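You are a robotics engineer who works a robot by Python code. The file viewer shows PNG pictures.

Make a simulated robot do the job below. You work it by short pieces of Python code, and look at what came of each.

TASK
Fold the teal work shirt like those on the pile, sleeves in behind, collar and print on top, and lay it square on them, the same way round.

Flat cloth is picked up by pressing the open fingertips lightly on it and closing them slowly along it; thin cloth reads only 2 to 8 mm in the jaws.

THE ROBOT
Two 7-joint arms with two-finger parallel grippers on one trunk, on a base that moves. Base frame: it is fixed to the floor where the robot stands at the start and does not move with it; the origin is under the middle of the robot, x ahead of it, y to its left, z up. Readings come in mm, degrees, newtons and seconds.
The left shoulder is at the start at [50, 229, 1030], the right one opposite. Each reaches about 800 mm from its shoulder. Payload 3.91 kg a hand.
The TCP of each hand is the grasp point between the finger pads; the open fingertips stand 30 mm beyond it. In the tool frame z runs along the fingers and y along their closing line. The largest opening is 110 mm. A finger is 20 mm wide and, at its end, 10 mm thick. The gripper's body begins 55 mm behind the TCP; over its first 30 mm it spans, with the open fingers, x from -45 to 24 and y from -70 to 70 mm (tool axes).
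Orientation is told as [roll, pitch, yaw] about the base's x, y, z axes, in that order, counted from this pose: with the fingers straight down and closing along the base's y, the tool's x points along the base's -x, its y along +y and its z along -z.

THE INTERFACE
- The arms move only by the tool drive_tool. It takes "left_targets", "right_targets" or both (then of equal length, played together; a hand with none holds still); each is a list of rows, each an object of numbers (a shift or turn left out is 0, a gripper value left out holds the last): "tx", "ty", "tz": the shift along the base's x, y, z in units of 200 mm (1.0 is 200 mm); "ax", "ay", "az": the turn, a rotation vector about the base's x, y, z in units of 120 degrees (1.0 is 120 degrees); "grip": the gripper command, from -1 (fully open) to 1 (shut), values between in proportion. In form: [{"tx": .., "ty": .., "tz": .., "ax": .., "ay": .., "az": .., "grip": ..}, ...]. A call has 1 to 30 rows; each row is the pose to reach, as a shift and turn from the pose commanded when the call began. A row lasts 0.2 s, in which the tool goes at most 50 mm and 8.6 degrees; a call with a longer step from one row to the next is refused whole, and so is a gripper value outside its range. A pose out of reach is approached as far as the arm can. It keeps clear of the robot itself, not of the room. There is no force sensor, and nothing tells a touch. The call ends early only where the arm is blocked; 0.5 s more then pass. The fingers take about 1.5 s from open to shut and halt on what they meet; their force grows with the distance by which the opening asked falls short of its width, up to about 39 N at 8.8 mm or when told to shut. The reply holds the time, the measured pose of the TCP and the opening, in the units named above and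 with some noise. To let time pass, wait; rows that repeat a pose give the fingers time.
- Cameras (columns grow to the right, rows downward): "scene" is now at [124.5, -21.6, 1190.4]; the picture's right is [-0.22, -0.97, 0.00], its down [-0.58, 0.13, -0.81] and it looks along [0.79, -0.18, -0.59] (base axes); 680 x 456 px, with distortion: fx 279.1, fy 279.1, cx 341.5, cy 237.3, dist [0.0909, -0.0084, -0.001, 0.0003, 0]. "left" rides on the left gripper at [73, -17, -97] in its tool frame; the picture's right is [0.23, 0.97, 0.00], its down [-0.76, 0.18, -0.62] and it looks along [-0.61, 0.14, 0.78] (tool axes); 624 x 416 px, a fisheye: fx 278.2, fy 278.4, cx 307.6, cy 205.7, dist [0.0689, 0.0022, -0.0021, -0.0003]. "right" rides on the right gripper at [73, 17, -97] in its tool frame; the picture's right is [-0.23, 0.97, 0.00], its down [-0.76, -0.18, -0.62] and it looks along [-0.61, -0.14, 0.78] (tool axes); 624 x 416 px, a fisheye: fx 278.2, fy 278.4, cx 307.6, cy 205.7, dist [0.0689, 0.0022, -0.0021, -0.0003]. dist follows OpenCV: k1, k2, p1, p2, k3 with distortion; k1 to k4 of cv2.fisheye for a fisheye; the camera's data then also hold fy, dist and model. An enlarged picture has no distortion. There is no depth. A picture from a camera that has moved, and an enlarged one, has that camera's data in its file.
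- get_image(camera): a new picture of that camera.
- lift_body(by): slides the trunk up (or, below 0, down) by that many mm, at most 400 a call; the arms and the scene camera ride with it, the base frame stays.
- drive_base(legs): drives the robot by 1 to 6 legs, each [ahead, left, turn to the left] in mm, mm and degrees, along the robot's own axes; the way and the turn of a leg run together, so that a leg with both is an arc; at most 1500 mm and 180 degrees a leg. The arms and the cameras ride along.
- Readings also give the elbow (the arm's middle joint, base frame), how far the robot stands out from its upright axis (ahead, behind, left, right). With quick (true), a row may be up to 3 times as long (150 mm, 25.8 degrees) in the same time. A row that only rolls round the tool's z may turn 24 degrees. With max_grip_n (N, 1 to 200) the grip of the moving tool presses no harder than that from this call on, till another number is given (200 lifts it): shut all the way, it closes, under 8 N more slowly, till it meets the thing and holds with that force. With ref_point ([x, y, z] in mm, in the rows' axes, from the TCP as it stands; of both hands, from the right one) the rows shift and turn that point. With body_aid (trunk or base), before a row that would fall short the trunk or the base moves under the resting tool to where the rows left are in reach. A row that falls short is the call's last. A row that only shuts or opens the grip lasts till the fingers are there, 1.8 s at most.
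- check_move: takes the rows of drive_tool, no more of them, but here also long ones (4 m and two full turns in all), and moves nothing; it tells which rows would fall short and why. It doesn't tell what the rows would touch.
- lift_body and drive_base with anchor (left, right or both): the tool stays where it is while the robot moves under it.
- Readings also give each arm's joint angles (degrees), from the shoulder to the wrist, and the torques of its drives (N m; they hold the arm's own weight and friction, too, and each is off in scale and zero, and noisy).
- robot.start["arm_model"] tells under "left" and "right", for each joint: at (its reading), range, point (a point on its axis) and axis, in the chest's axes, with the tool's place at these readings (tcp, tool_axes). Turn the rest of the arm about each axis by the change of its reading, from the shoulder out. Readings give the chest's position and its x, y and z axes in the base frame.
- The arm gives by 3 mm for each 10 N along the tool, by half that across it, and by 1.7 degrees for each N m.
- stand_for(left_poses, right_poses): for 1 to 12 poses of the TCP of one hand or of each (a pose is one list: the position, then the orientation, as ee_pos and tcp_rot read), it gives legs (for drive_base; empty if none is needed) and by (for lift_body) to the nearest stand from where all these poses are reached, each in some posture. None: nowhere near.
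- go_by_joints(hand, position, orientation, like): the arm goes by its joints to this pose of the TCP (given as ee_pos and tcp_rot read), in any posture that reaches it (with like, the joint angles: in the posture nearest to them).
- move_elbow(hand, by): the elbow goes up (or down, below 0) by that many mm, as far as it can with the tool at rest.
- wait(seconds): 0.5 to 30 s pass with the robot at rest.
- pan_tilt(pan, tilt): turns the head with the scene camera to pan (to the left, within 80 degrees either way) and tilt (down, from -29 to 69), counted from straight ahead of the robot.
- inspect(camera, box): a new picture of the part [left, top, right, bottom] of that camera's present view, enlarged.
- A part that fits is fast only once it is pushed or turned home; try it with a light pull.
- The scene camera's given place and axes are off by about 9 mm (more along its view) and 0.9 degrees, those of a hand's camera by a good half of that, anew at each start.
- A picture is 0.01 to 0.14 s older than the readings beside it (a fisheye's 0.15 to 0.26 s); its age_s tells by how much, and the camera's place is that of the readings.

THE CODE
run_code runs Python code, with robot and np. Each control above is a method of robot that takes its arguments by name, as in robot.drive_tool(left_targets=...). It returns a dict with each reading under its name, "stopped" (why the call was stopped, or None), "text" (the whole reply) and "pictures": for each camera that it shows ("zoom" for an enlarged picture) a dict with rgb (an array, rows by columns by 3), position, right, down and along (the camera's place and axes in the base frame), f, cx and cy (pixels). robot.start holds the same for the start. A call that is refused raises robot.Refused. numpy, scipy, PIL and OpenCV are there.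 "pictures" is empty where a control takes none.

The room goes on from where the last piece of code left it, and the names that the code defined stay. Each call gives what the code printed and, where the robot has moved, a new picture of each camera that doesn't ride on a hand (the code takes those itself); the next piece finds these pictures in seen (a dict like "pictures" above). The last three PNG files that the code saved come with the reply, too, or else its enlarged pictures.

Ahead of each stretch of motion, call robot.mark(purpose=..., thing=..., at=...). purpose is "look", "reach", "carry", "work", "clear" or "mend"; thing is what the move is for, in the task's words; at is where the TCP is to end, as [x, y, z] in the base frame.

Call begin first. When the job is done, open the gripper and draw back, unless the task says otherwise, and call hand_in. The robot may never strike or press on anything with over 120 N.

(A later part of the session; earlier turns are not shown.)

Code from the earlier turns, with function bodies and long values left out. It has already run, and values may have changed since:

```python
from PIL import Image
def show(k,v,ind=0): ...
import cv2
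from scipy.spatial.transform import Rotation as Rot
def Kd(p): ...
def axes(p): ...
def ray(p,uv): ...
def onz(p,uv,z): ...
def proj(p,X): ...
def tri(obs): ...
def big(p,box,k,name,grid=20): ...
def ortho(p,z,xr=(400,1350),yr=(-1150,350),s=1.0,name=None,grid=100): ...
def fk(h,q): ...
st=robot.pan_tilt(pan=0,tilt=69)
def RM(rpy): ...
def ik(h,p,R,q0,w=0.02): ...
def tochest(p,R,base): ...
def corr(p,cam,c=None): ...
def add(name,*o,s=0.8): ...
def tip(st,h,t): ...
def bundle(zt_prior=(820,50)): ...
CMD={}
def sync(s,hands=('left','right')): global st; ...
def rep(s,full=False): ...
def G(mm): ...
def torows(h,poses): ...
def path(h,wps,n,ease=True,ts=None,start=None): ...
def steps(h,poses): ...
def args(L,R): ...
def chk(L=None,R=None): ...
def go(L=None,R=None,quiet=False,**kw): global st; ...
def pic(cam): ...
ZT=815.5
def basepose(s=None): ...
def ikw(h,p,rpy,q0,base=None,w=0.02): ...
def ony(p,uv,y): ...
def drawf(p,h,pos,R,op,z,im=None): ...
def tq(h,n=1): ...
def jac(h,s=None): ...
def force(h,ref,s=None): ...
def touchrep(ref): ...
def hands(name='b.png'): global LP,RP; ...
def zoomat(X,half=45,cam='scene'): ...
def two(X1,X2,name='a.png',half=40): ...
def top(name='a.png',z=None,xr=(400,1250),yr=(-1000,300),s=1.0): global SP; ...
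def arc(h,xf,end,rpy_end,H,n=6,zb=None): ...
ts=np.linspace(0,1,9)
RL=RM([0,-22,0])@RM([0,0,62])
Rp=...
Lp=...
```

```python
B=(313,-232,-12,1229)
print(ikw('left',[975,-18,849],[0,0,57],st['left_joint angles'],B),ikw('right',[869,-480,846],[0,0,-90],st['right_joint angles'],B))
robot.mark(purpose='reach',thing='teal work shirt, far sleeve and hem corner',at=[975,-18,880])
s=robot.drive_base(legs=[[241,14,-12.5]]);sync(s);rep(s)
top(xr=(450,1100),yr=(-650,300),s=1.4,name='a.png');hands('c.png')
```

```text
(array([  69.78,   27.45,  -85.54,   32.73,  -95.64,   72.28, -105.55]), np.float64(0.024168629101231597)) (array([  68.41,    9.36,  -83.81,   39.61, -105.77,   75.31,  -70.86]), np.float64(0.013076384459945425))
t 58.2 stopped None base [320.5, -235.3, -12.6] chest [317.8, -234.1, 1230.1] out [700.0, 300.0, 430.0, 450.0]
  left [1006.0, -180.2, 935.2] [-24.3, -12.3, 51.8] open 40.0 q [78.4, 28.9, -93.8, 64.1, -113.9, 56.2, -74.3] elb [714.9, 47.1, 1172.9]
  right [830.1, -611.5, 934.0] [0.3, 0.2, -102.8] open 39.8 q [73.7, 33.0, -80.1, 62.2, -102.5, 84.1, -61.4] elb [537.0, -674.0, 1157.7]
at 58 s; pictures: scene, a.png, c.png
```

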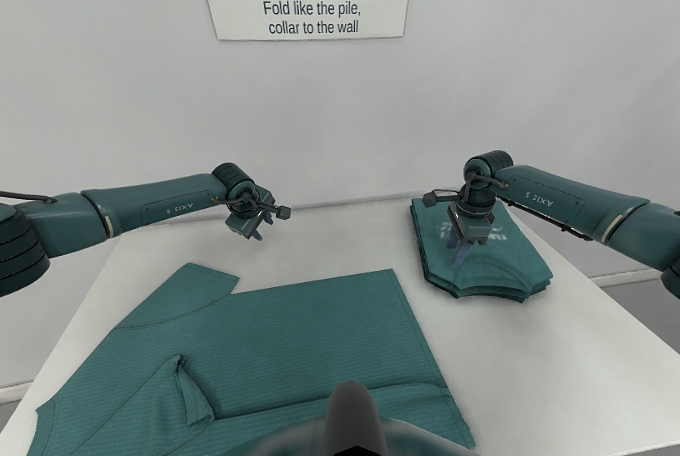

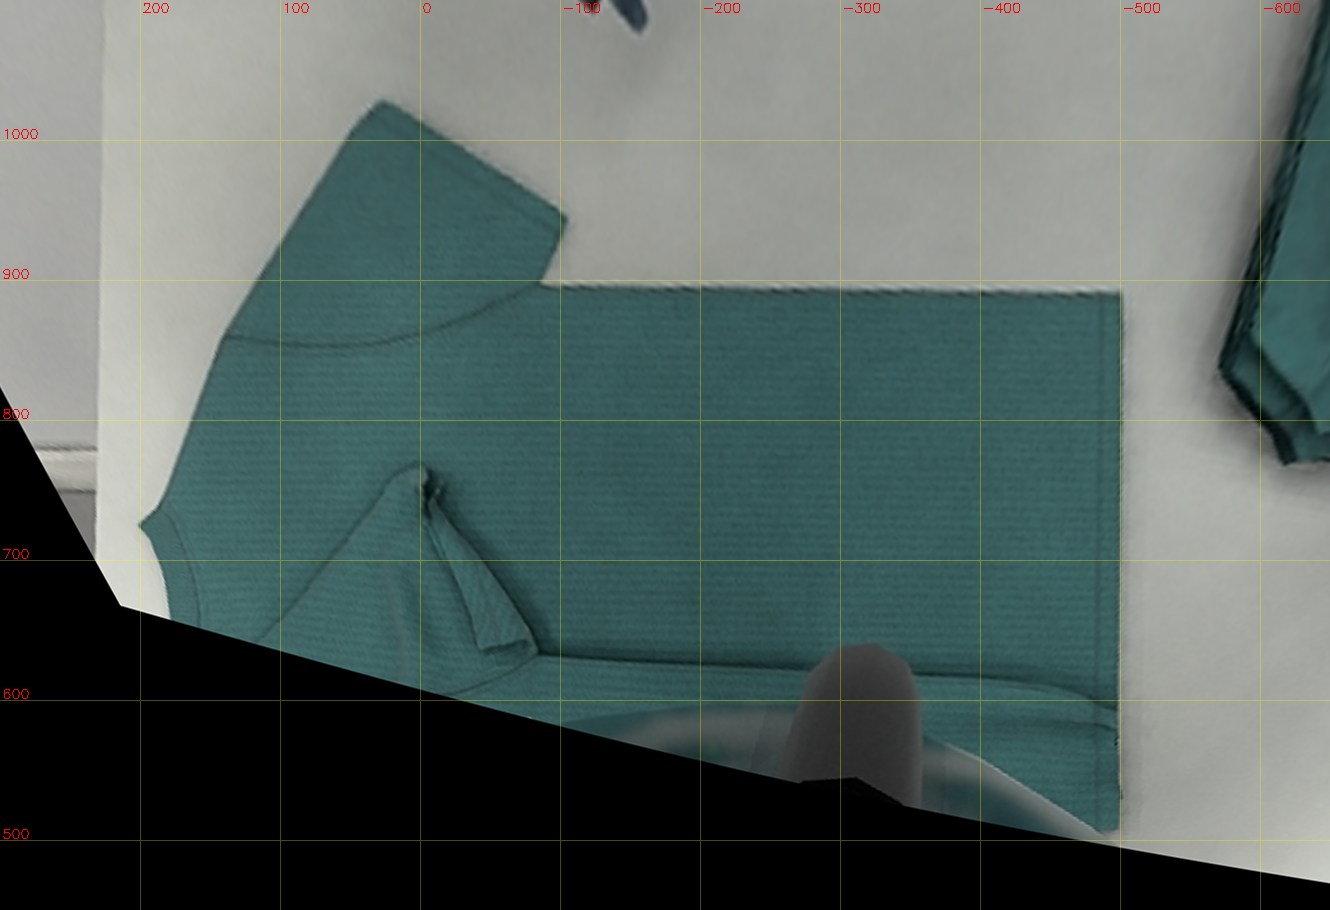

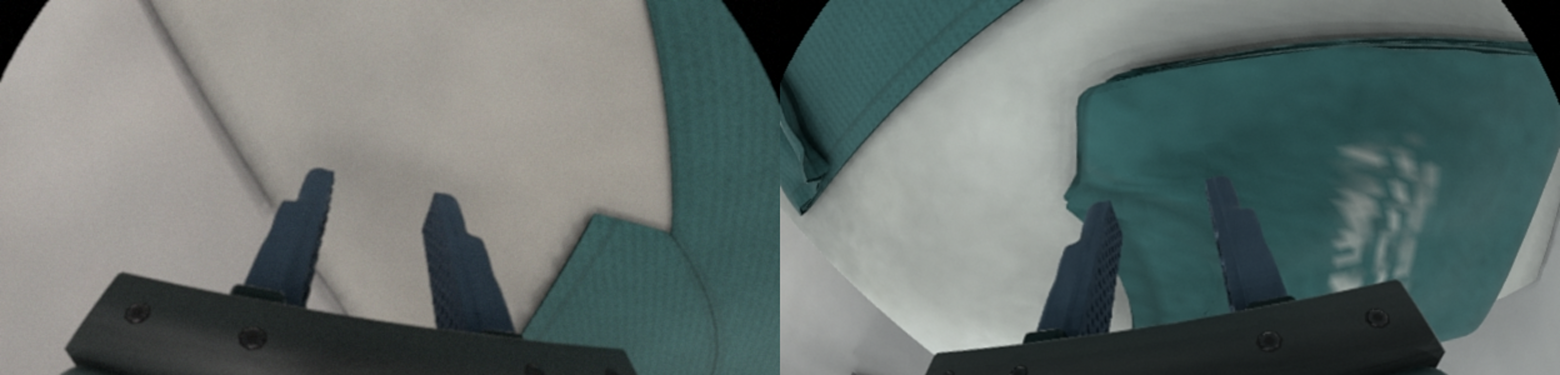

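```python
Lp=path('left',[([982,-45,905],RM([0,-5,0])@RM([0,0,57]),G(36)),([975,-17,868],[0,0,57],None)],9)
Rp=path('right',[([862,-505,915],[0,0,-92],G(36)),([870,-478,865],[0,0,-90],None)],9)
chk(Lp,Rp);go(Lp,Rp);ref=st
def footprints(op,zl=ZT+4,zr=ZT+2,name='a.png'):
    global LP,RP
    LP=pic('left');RP=pic('right')
    A=drawf(corr(LP,'left'),'left',st['left_ee_pos'],RM(st['left_tcp_rot']),op+2,zl);B=drawf(corr(RP,'right'),'right',st['right_ee_pos'],RM(st['right_tcp_rot']),op+2,zr)
    Image.fromarray(cv2.resize(np.hstack([A[20:260,150:470],B[20:260,150:470]]),None,fx=2.3,fy=2.3,interpolation=cv2.INTER_CUBIC)).save(name)
footprints(36)
```

```text
[(np.float64(28.3), np.float64(4.4)), (np.float64(26.2), np.float64(2.3))] every row is in reach
t 60.5 stopped None base [321.0, -235.3, -12.6] chest [317.9, -234.0, 1230.1] out [660.0, 300.0, 440.0, 330.0]
  left [975.4, -17.1, 867.8] [0.1, 0.1, 56.9] open 36.6 q [72.5, 33.2, -90.5, 41.7, -92.3, 72.6, -101.4] elb [702.9, 70.0, 1148.9]
  right [870.5, -477.8, 865.2] [-0.2, -0.2, -90.3] open 36.4 q [69.9, 9.9, -84.1, 43.3, -105.5, 77.5, -68.4] elb [592.8, -565.0, 1125.8]
at 60 s; pictures: scene, a.png
```

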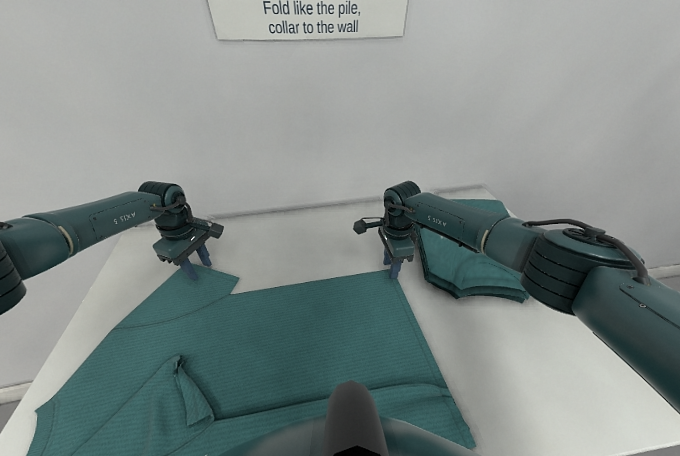

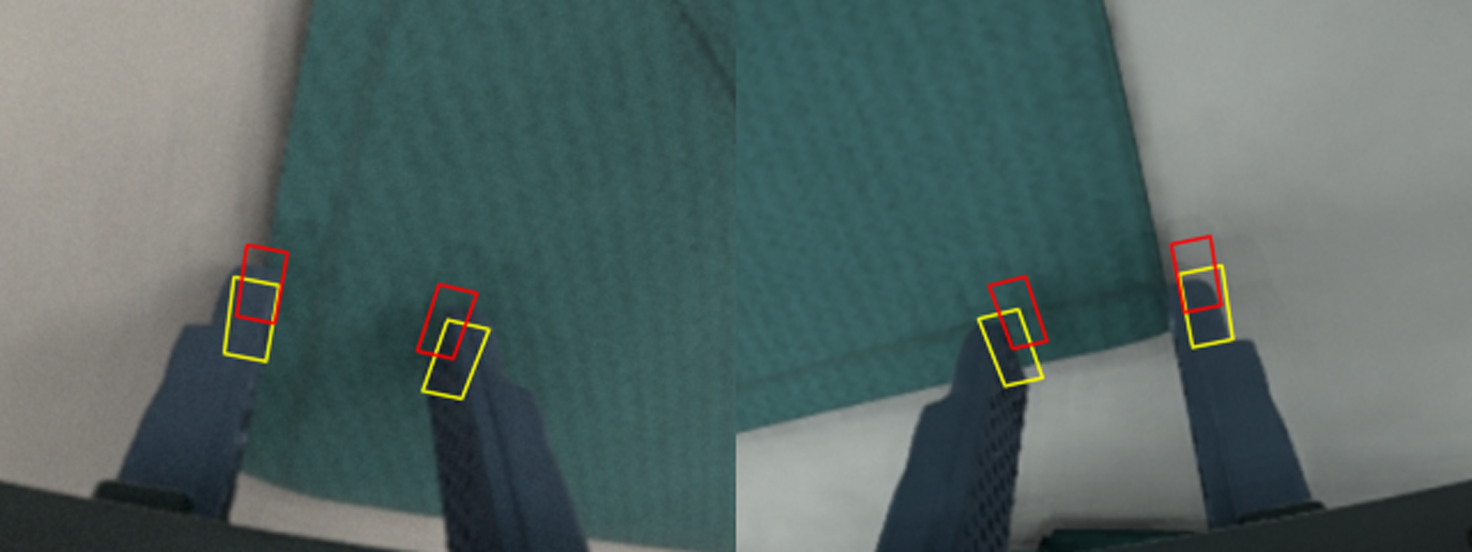

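```python
robot.mark(purpose='reach',thing='teal work shirt, far sleeve and hem corner',at=[974,-16,849])
go(path('left',[([974,-16,848.5],None,None)],4),path('right',[([865,-471,852],None,None),([865,-471,845],None,None)],4),quiet=True);touchrep(ref);footprints(36)
```

```text
left cmd [974.  -16.  848.5] meas [974.6, -16.3, 851.1] [0.0, 0.0, 56.9] open 36.5 F (array([-1.1,  0.4,  5.6]), np.float64(4.7)) [12.39, 1.84, 5.14, 0.29, 0.1, -0.17, -0.39]
right cmd [ 865. -471.  845.] meas [865.1, -470.5, 847.5] [-0.1, -0.1, -89.8] open 36.4 F (array([-0.3, -0.4,  3.7]), np.float64(3.4)) [19.6, -0.26, 2.53, 1.89, 0.09, -0.2, 0.01]
at 62 s; pictures: scene, a.png
```

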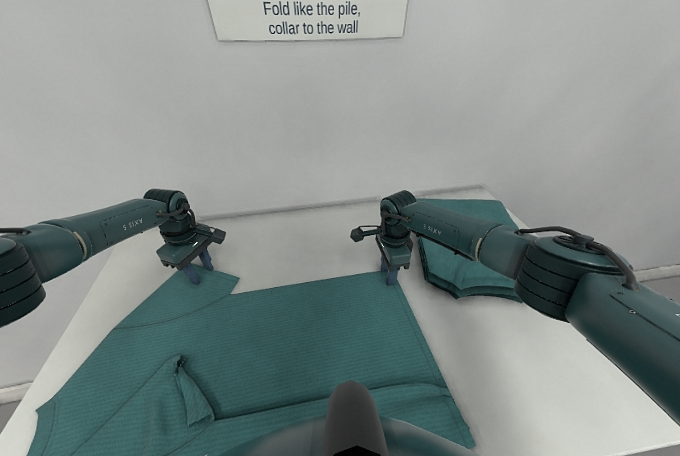

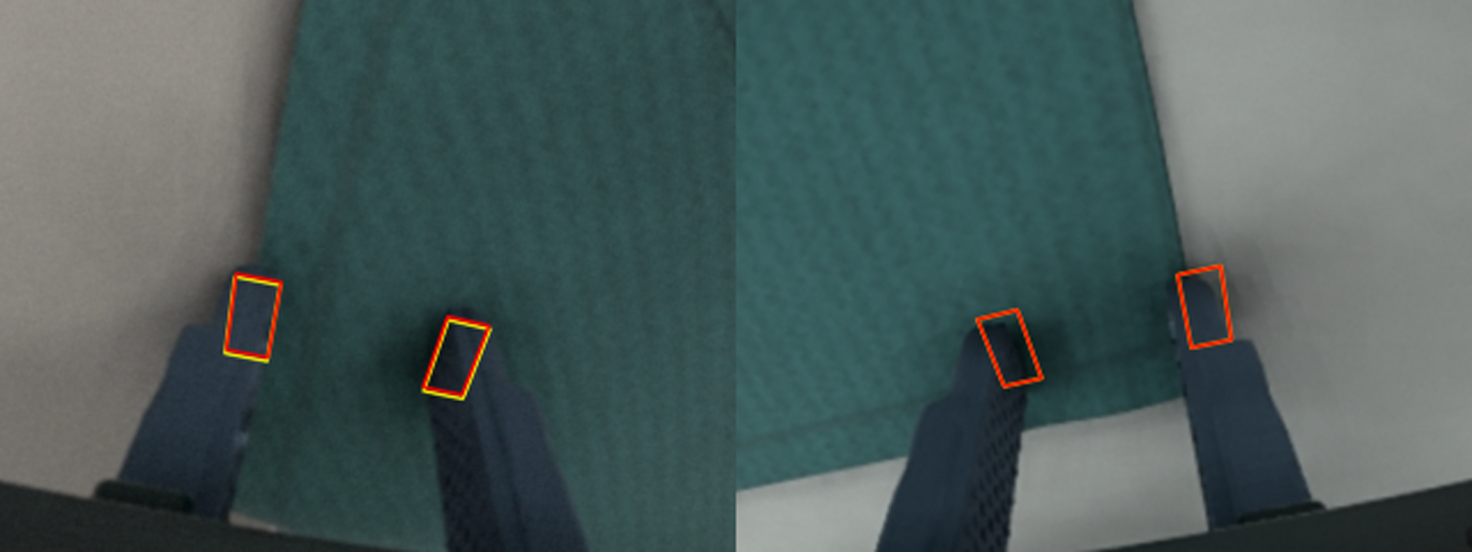

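```python
nL=np.array([.838,-.545,0])
Lp=path('left',[(CMD['left'][0]-16*nL,None,1.0)],9,ease=False);Rp=path('right',[(CMD['right'][0]-[16,0,0],None,1.0)],9,ease=False)
go(Lp,Rp,quiet=True);touchrep(ref);print(st['time'])
hands();two([960,-8,830],[850,-470,830])
```

```text
left cmd [960.59  -7.28 848.5 ] meas [962.0, -8.9, 851.2] [-0.3, 0.2, 56.9] open 3.8 F (array([ 0.6, -0.6,  7. ]), np.float64(7.6)) [10.6, 2.68, 5.14, 0.21, 0.04, 0.26, -0.41]
right cmd [ 849. -471.  845.] meas [850.7, -470.6, 847.7] [0.5, 0.1, -89.9] open 4.6 F (array([ 1.7, -0.2,  6.5]), np.float64(7.8)) [17.04, -0.19, 2.3, 1.24, 0.19, 0.27, -0.01]
63.9
at 64 s; pictures: scene, b.png, a.png
```

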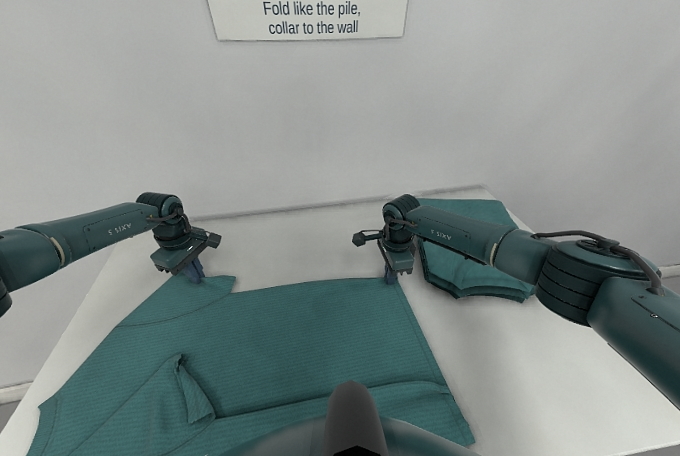

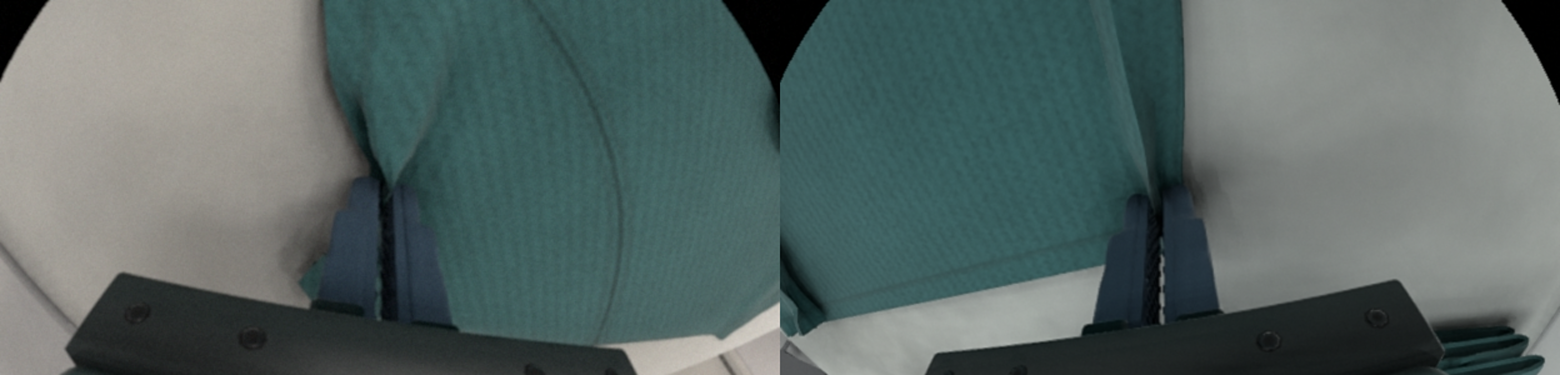

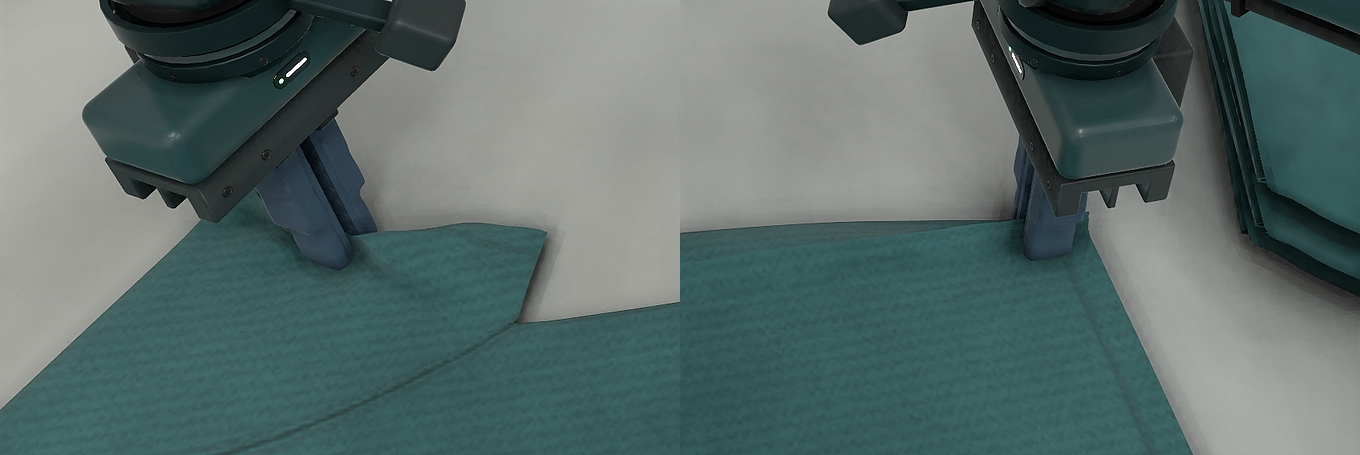

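```python
def eul(R): return Rot.from_matrix(R).as_euler('xyz',degrees=True)
robot.mark(purpose='work',thing='teal work shirt, fold the far side and sleeve onto the back',at=[630,0,872])
Lp=path('left',arc('left',789,[648,0,874],eul(RM([0,-10,0])@RM([0,0,118])),125,8),20,ts=ts)
Rp=path('right',arc('right',778,[724,-469,859],eul(RM([0,-20,0])@RM([0,0,-90])),47,8),20,ts=ts)
chk(Lp,Rp);go(Lp,Rp)
top(xr=(450,1000),yr=(-650,300),s=1.4,name='a.png');hands('c.png')
```

```text
[(np.float64(27.5), np.float64(3.4)), (np.float64(11.1), np.float64(1.1))] every row is in reach
t 68.4 stopped None base [318.5, -238.1, -12.9] chest [317.9, -233.8, 1229.8] out [490.0, 300.0, 600.0, 480.0]
  left [647.9, -0.1, 873.8] [-8.9, 4.6, 117.7] open 3.8 q [62.2, 80.5, -104.9, 137.1, -137.4, 64.7, 20.5] elb [542.9, 260.1, 1191.8]
  right [724.5, -469.0, 859.8] [19.8, -0.2, -90.2] open 3.8 q [60.5, 41.4, -90.3, 107.5, -135.2, 68.1, -28.5] elb [483.1, -701.0, 1109.1]
at 69 s; pictures: scene, a.png, c.png
```

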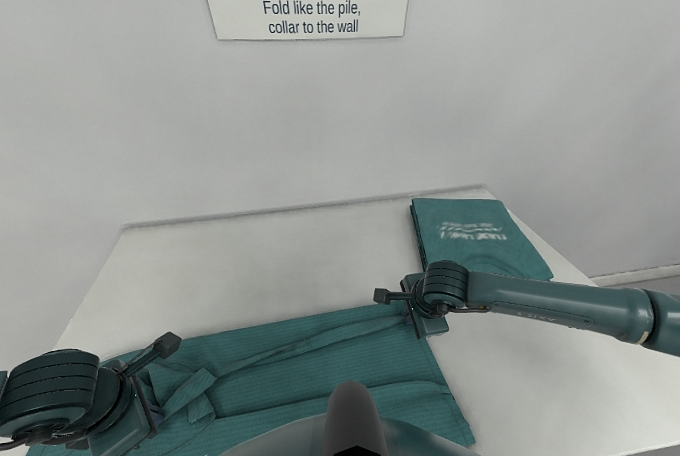

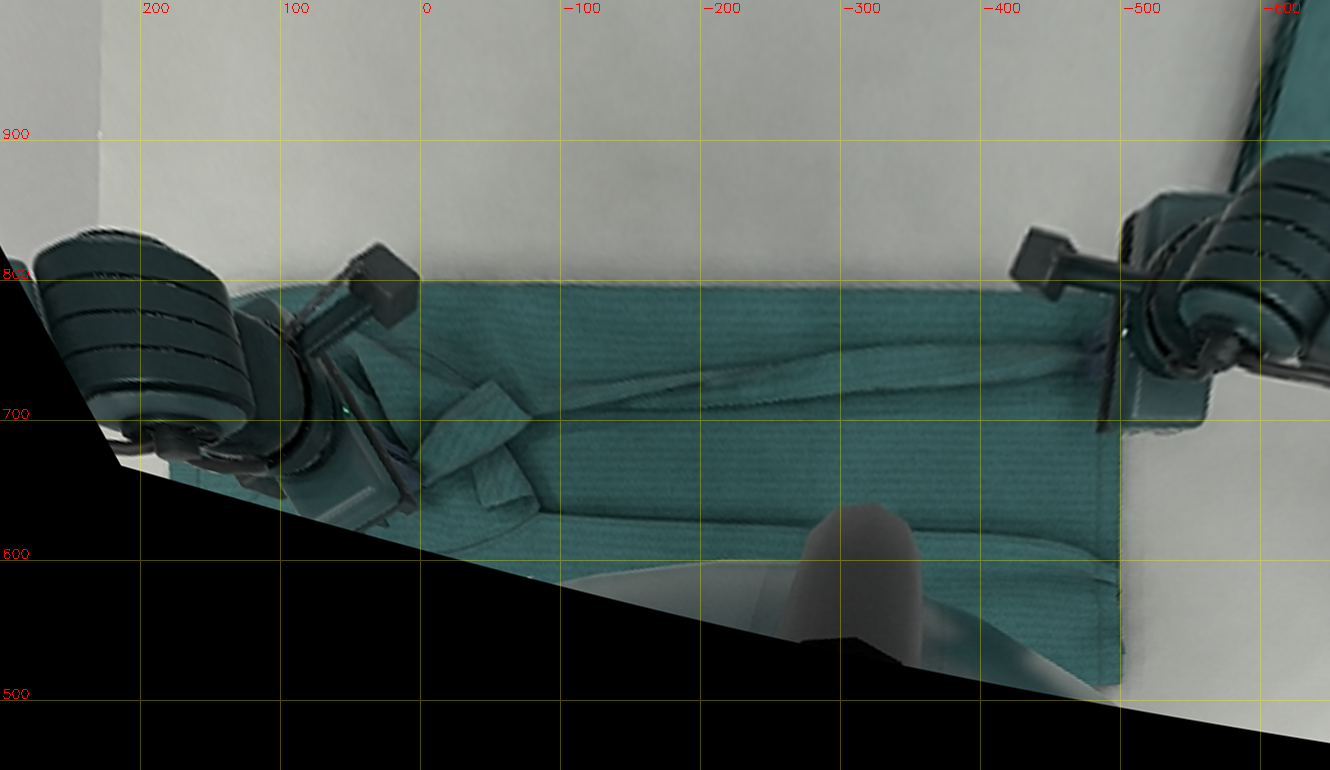

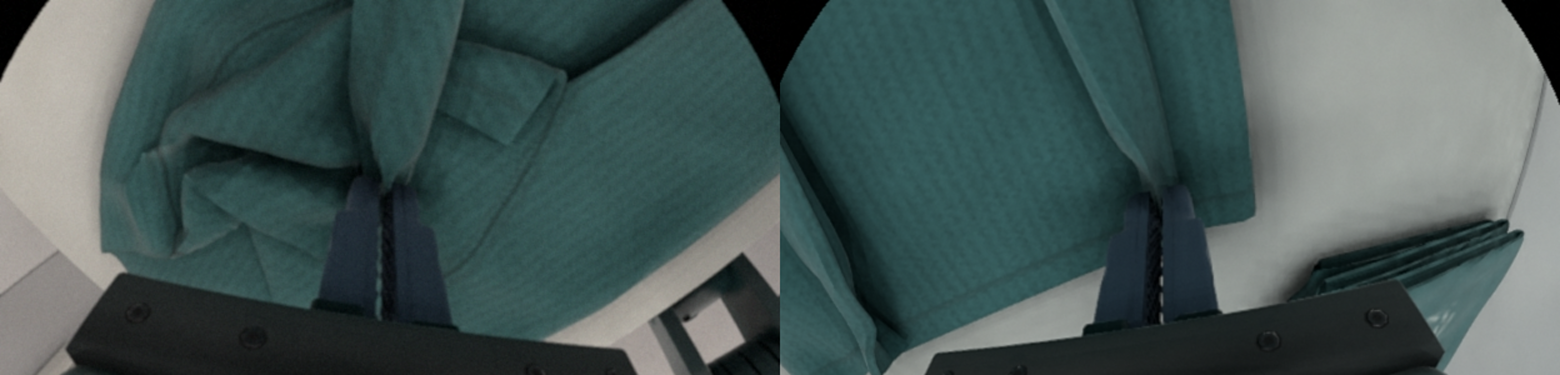

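```python
z=robot.inspect(camera='left',box=[50,0,370,280])['pictures']['zoom']
def gam(im,g=.7): return (255*(im/255.)**g).astype(np.uint8)
Image.fromarray(cv2.resize(gam(z['rgb']),None,fx=1.5,fy=1.5,interpolation=cv2.INTER_CUBIC)).save('b.png')
im=ortho(corr(LP,'left'),ZT+14,xr=(500,880),yr=(-150,260),s=2.5,grid=50);Image.fromarray(gam(im)).save('a.png')
```

```text
at 69 s; pictures: b.png, a.png
```

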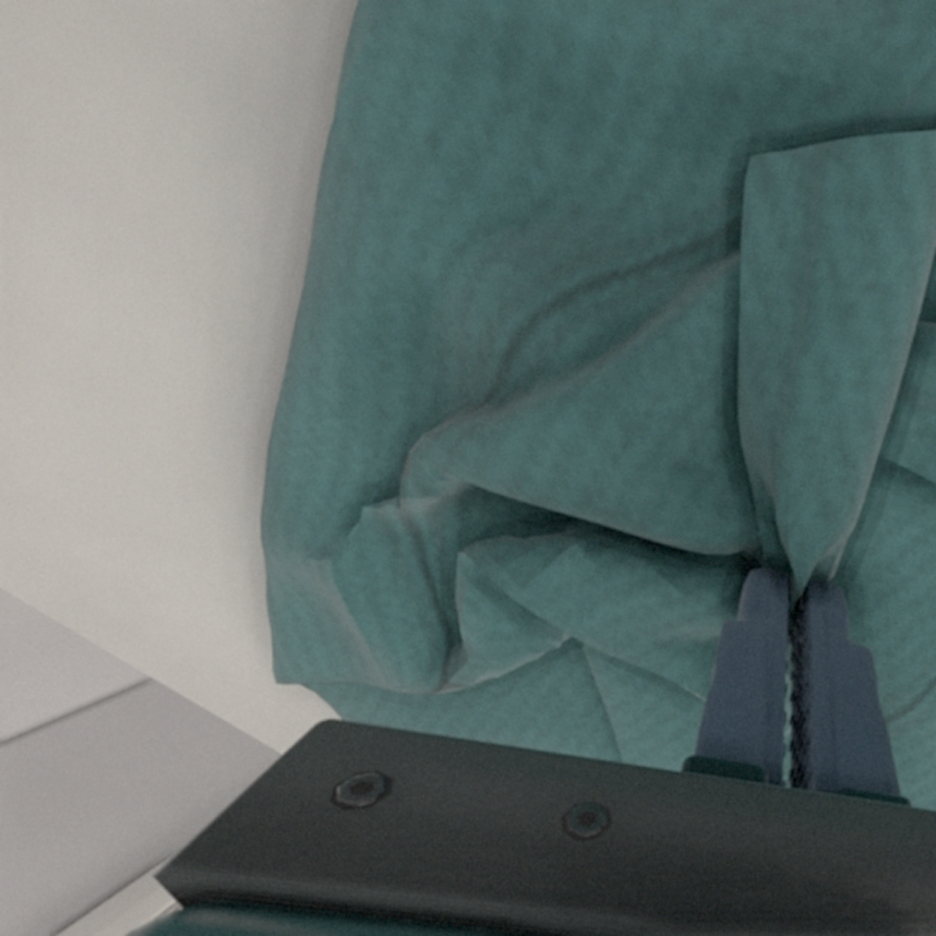

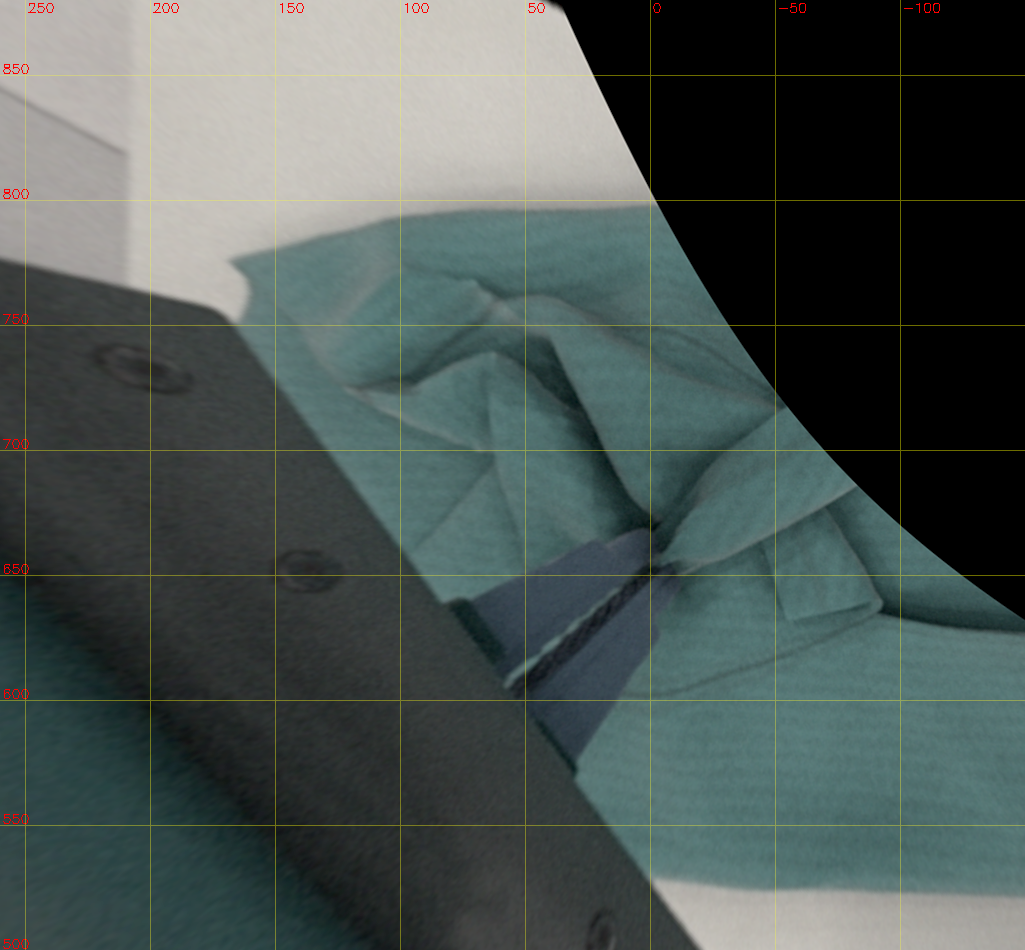

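```python
Lp=path('left',[([632,0,873],RM([0,-8,0])@RM([0,0,136]),None)],5);Rp=path('right',[([713,-468,858],None,None)],5)
chk(Lp,Rp);go(Lp,Rp)
LP=pic('left')
im=ortho(corr(LP,'left'),ZT+14,xr=(500,880),yr=(-150,260),s=2.0,grid=50);Image.fromarray(gam(im)).save('b.png')
top(xr=(450,1000),yr=(-650,300),s=1.4,name='a.png');hands('c.png')
```

```text
[(np.float64(4.1), np.float64(4.6)), (np.float64(2.8), np.float64(0.0))] every row is in reach
t 70.5 stopped None base [318.5, -238.1, -12.9] chest [318.0, -233.9, 1229.7] out [480.0, 300.0, 600.0, 480.0]
  left [632.3, -0.4, 873.5] [-5.7, 5.7, 135.7] open 3.7 q [59.6, 81.1, -103.5, 138.7, -136.9, 65.6, 38.6] elb [539.1, 262.0, 1191.9]
  right [713.2, -467.8, 858.5] [19.8, -0.2, -90.2] open 3.8 q [59.8, 42.4, -90.6, 109.7, -136.6, 68.6, -27.0] elb [477.7, -704.1, 1107.0]
at 71 s; pictures: scene, b.png, a.png, c.png
```

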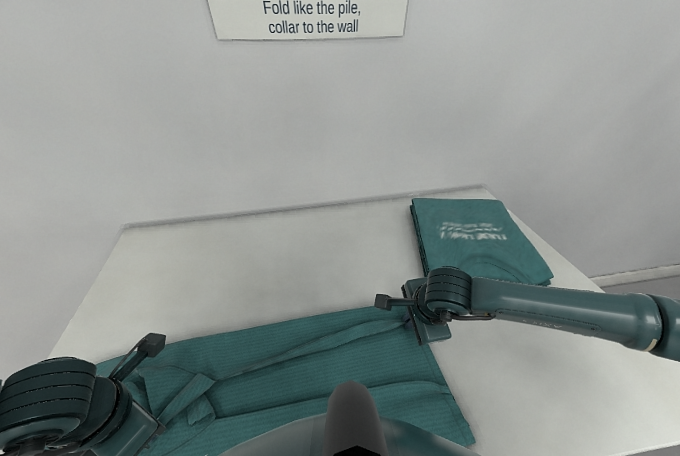

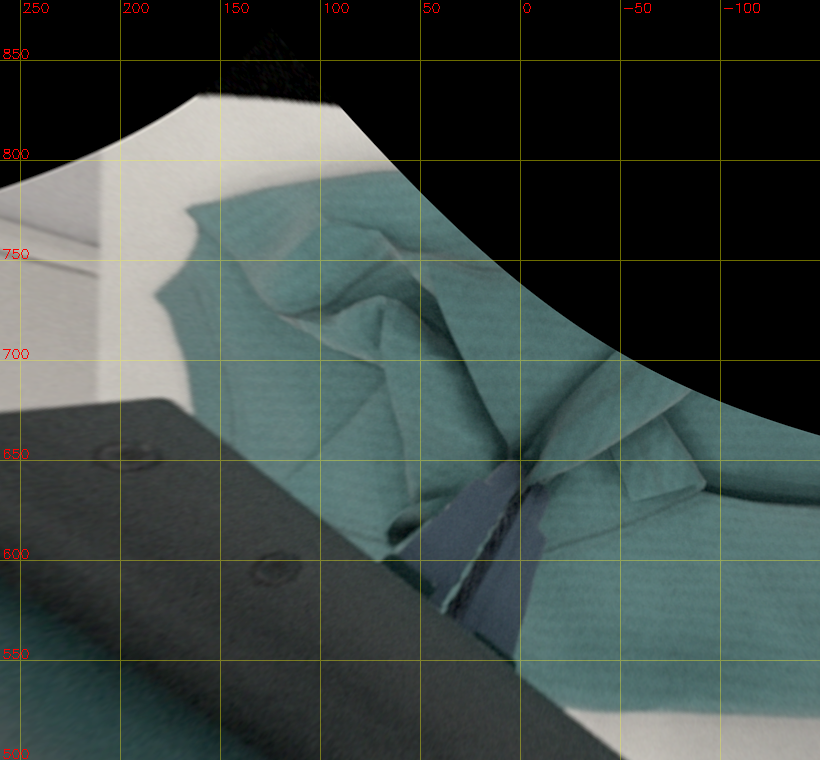

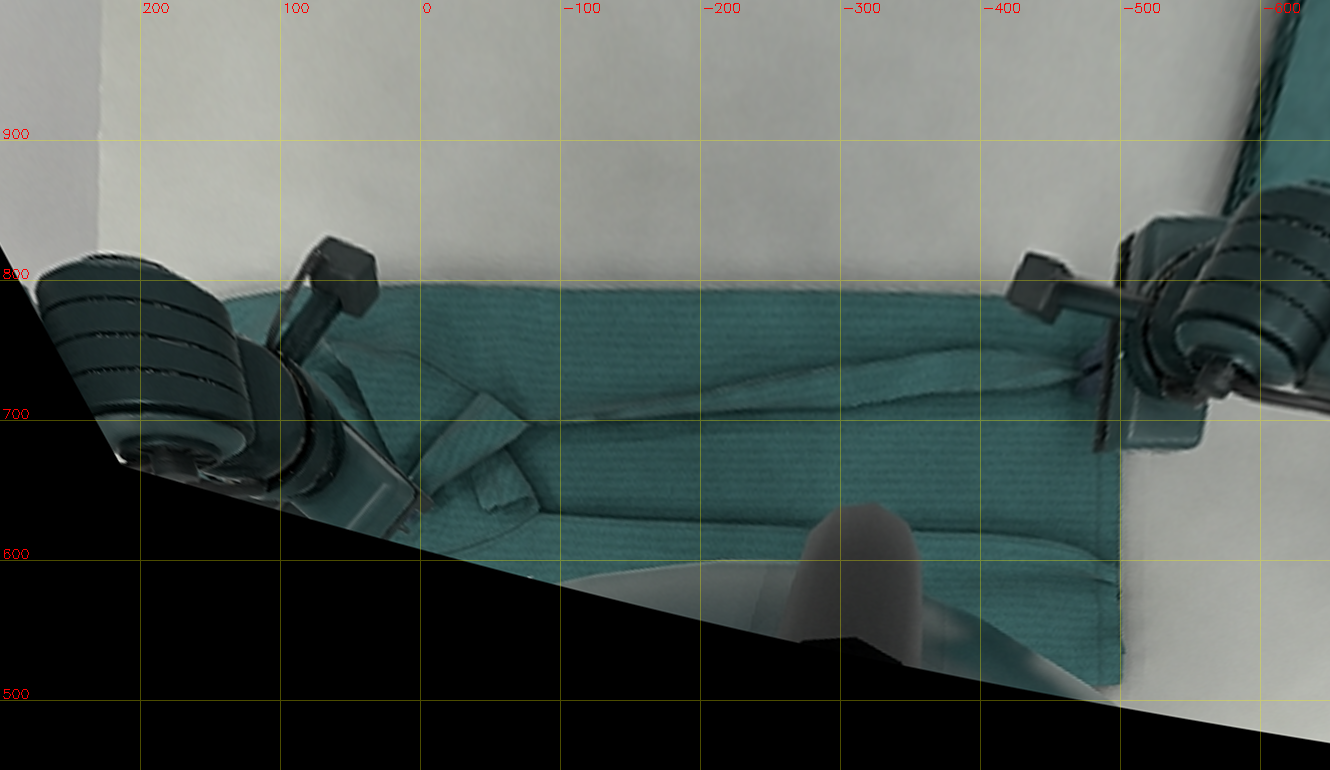

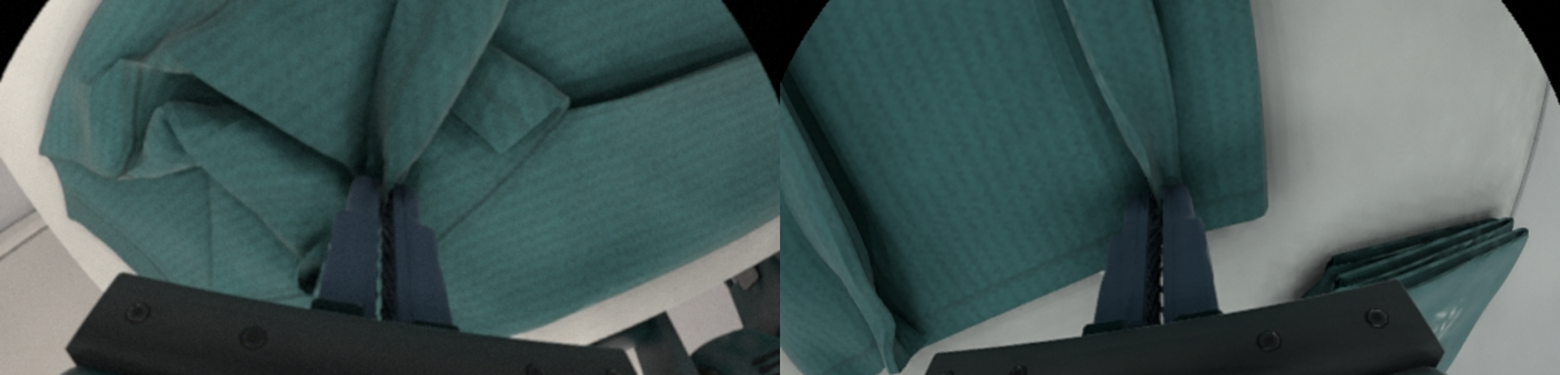

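```python
robot.mark(purpose='clear',thing='teal work shirt, let go and brush the far edges flat',at=[568,-30,935])
def pit(a,yaw): return RM([0,a,0])@RM([0,0,yaw])
Lp=path('left',[([627,-2,869],pit(0,130),G(34))],4,ease=False);Rp=path('right',[([706,-468,859],None,G(34))],4,ease=False)
Lp+=path('left',[([583,-22,871],pit(22,120),None),([568,-28,889],pit(27,116),None),([572,-30,940],pit(25,112),G(40))],13,ts=[0,.55,.75,1],start=Lp[-1])
Rp+=path('right',[([660,-468,859],pit(-5,-90),None),([645,-468,880],pit(0,-90),None),([648,-475,935],None,G(40))],13,ts=[0,.55,.75,1],start=Rp[-1])
chk(Lp,Rp)
```

```text
[(np.float64(17.6), np.float64(3.9)), (np.float64(19.1), np.float64(2.4))] every row is in reach
at 71 s; pictures: scene
```

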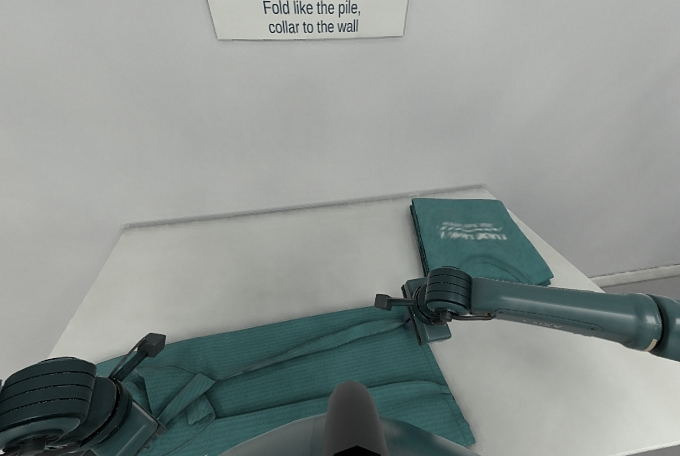

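```python
go(Lp,Rp)
top(xr=(450,1000),yr=(-650,300),s=1.4,name='a.png');hands('c.png')
```

```text
t 74.5 stopped None base [318.5, -238.1, -12.9] chest [318.2, -233.9, 1230.6] out [440.0, 300.0, 590.0, 500.0]
  left [571.9, -30.5, 940.4] [23.3, -9.1, 110.1] open 40.3 q [69.9, 75.7, -97.6, 136.7, -89.2, 82.2, 4.3] elb [569.9, 247.2, 1195.0]
  right [647.3, -475.4, 936.2] [0.2, -0.3, -89.9] open 40.2 q [67.9, 46.5, -85.1, 118.5, -109.0, 87.5, -31.1] elb [475.9, -721.0, 1147.0]
at 75 s; pictures: scene, a.png, c.png
```

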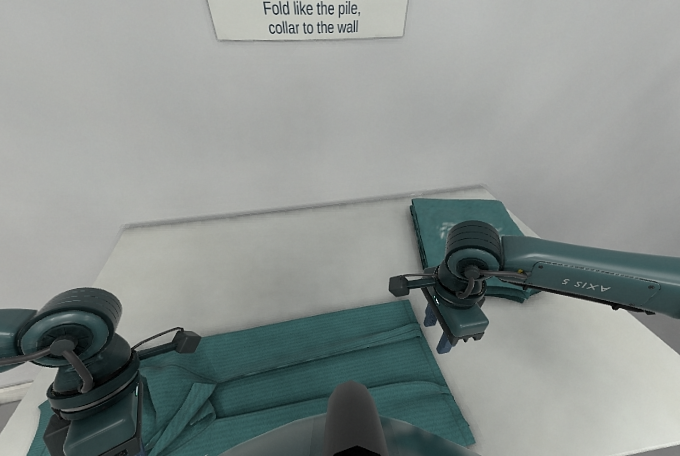

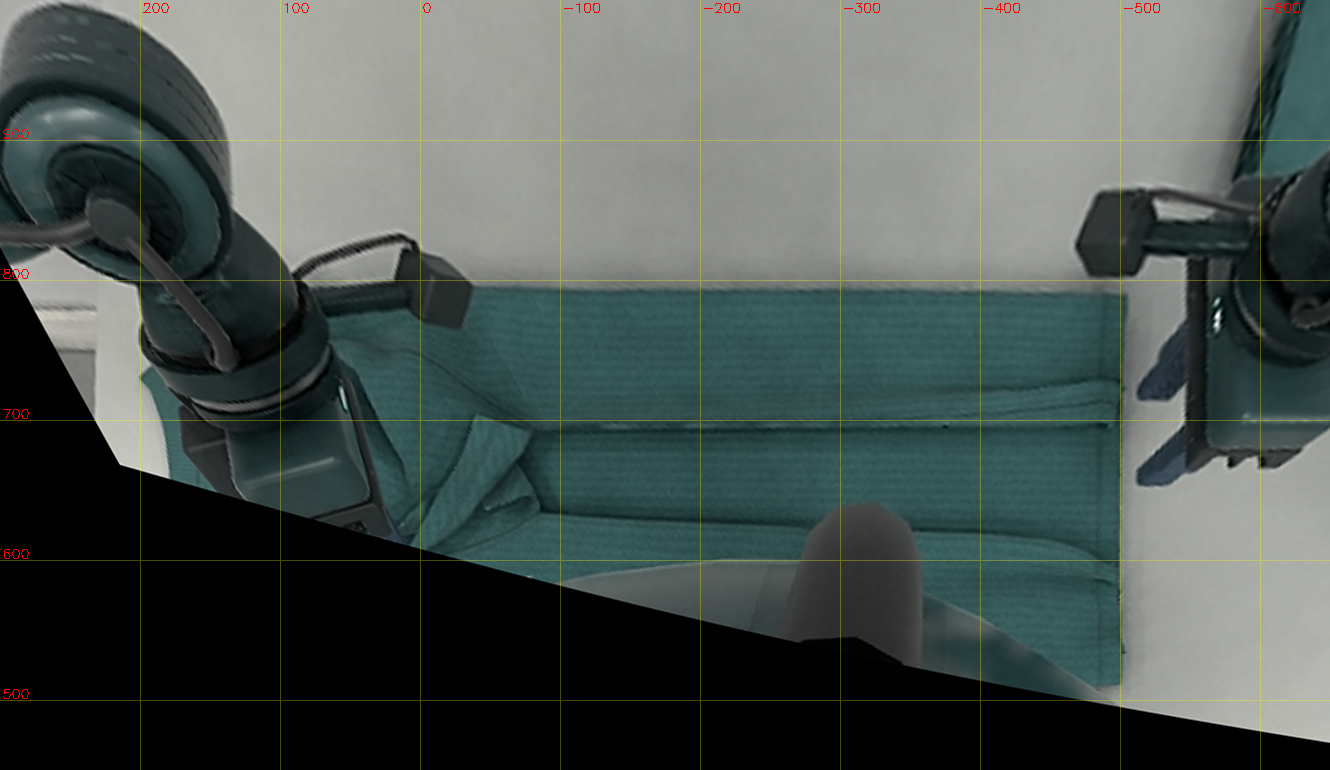

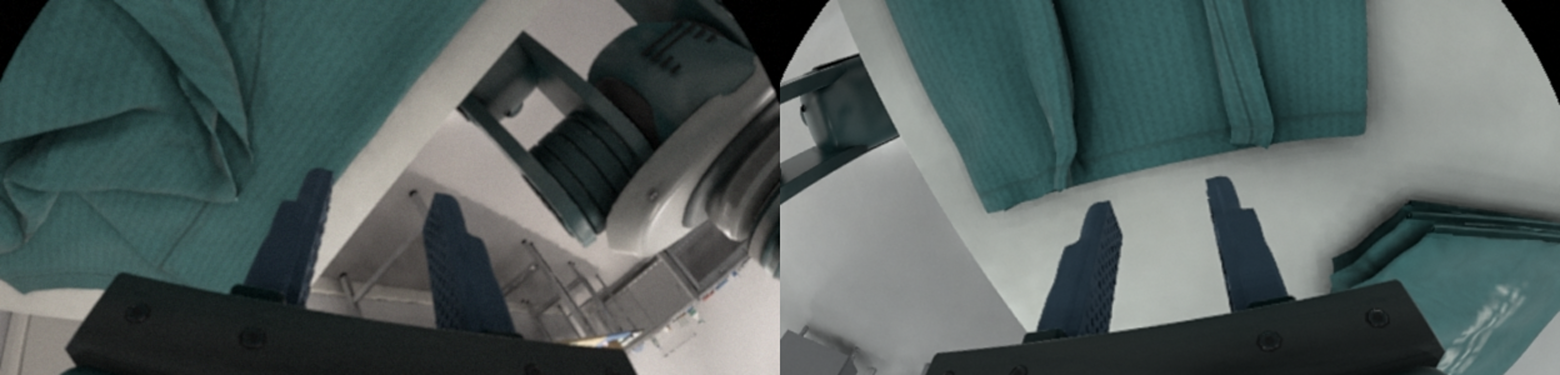

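```python
LPa=LP
z=robot.inspect(camera='left',box=[0,0,270,270])['pictures']['zoom']
Image.fromarray(cv2.resize(gam(z['rgb']),None,fx=1.5,fy=1.5,interpolation=cv2.INTER_CUBIC)).save('b.png')
im=ortho(corr(LP,'left'),ZT+14,xr=(480,880),yr=(-150,260),s=2.3,grid=50);Image.fromarray(gam(im)).save('a.png')
z4=robot.inspect(camera='scene',box=[110,330,290,456])['pictures']['zoom']
Image.fromarray(cv2.resize(gam(z4['rgb']),None,fx=1.5,fy=1.5,interpolation=cv2.INTER_CUBIC)).save('c.png')
```

```text
at 75 s; pictures: b.png, a.png, c.png
```

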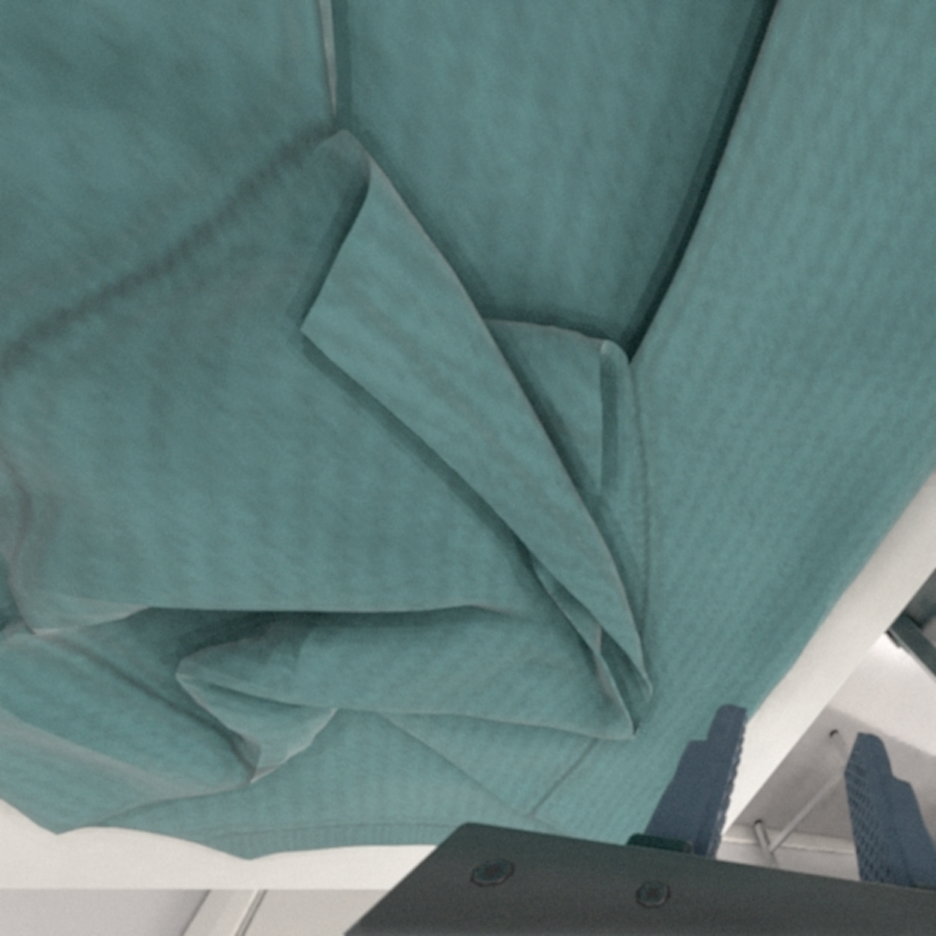

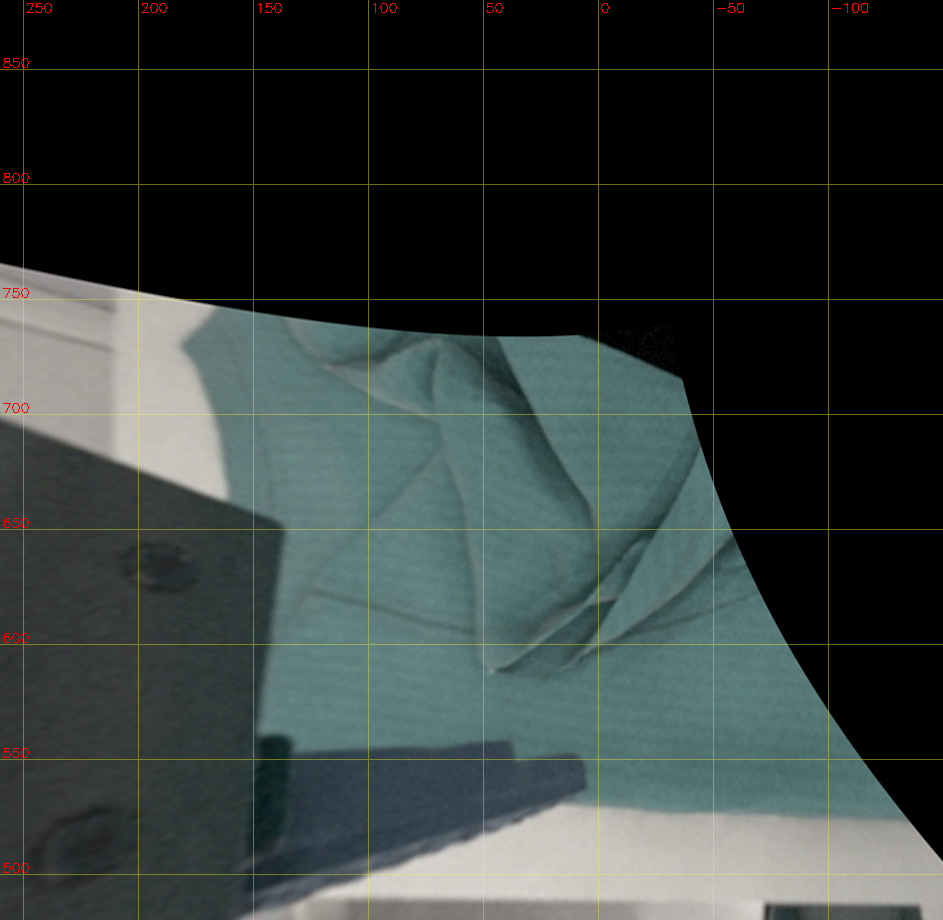

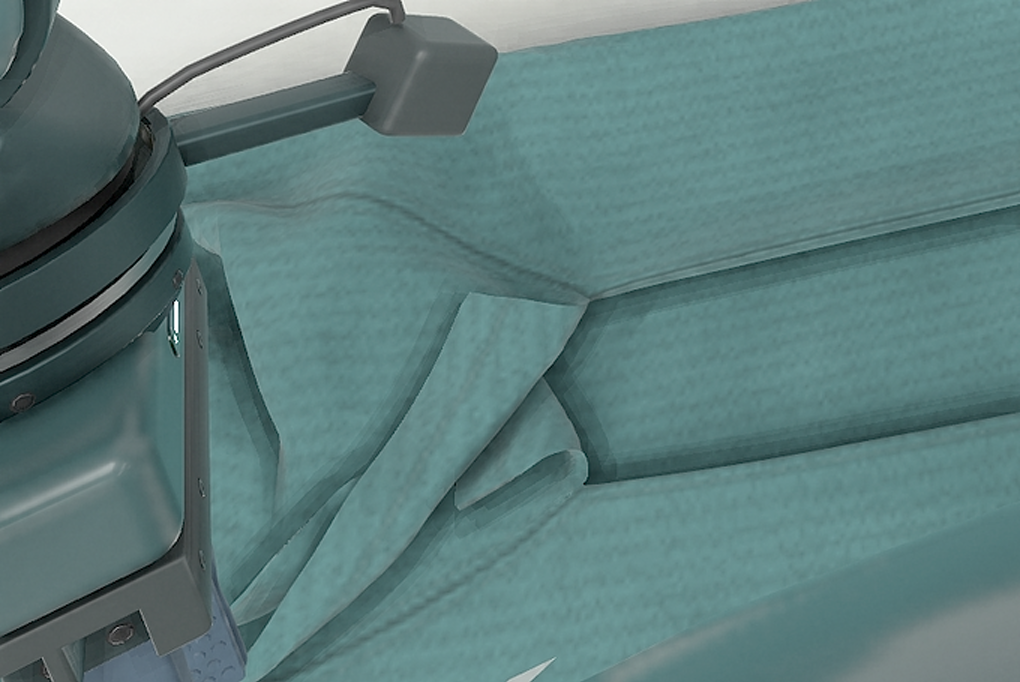

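```python
zc=corr(z,'left');z4c=corr(z4,'scene')
for n,a_,b_ in (('low corner',(303,329),(469,293)),('far pit',(345,131),(590,298)),('pleat kink',(478,606),(279,443)),('pleat top',(148,607),(218,255)),('near pit',(630,362),(585,484)),('near low corner',(600,492),(455,507)),('cuff end',(650,690),(250,668)),('near curl',(605,342),(570,450))):
    X,e=tri([(zc,np.array(a_)/1.5),(z4c,np.array(b_)/1.5)]);print(n,X,e)
```

```text
low corner [693.01 -51.56 843.  ] [1.8, 1.8]
far pit [687.8  -86.76 833.05] [1.5, 1.5]
pleat kink [659.26   1.14 837.91] [1.5, 1.5]
pleat top [729.51  39.48 834.03] [1.7, 1.7]
near pit [633.   -88.75 825.64] [1.7, 1.7]
near low corner [632.27 -53.13 832.08] [2.0, 2.0]
cuff end [597.16  -3.71 851.03] [4.9, 4.9]
near curl [639.94 -87.78 837.74] [2.7, 2.7]
at 75 s; pictures: none, as the robot has not moved
```

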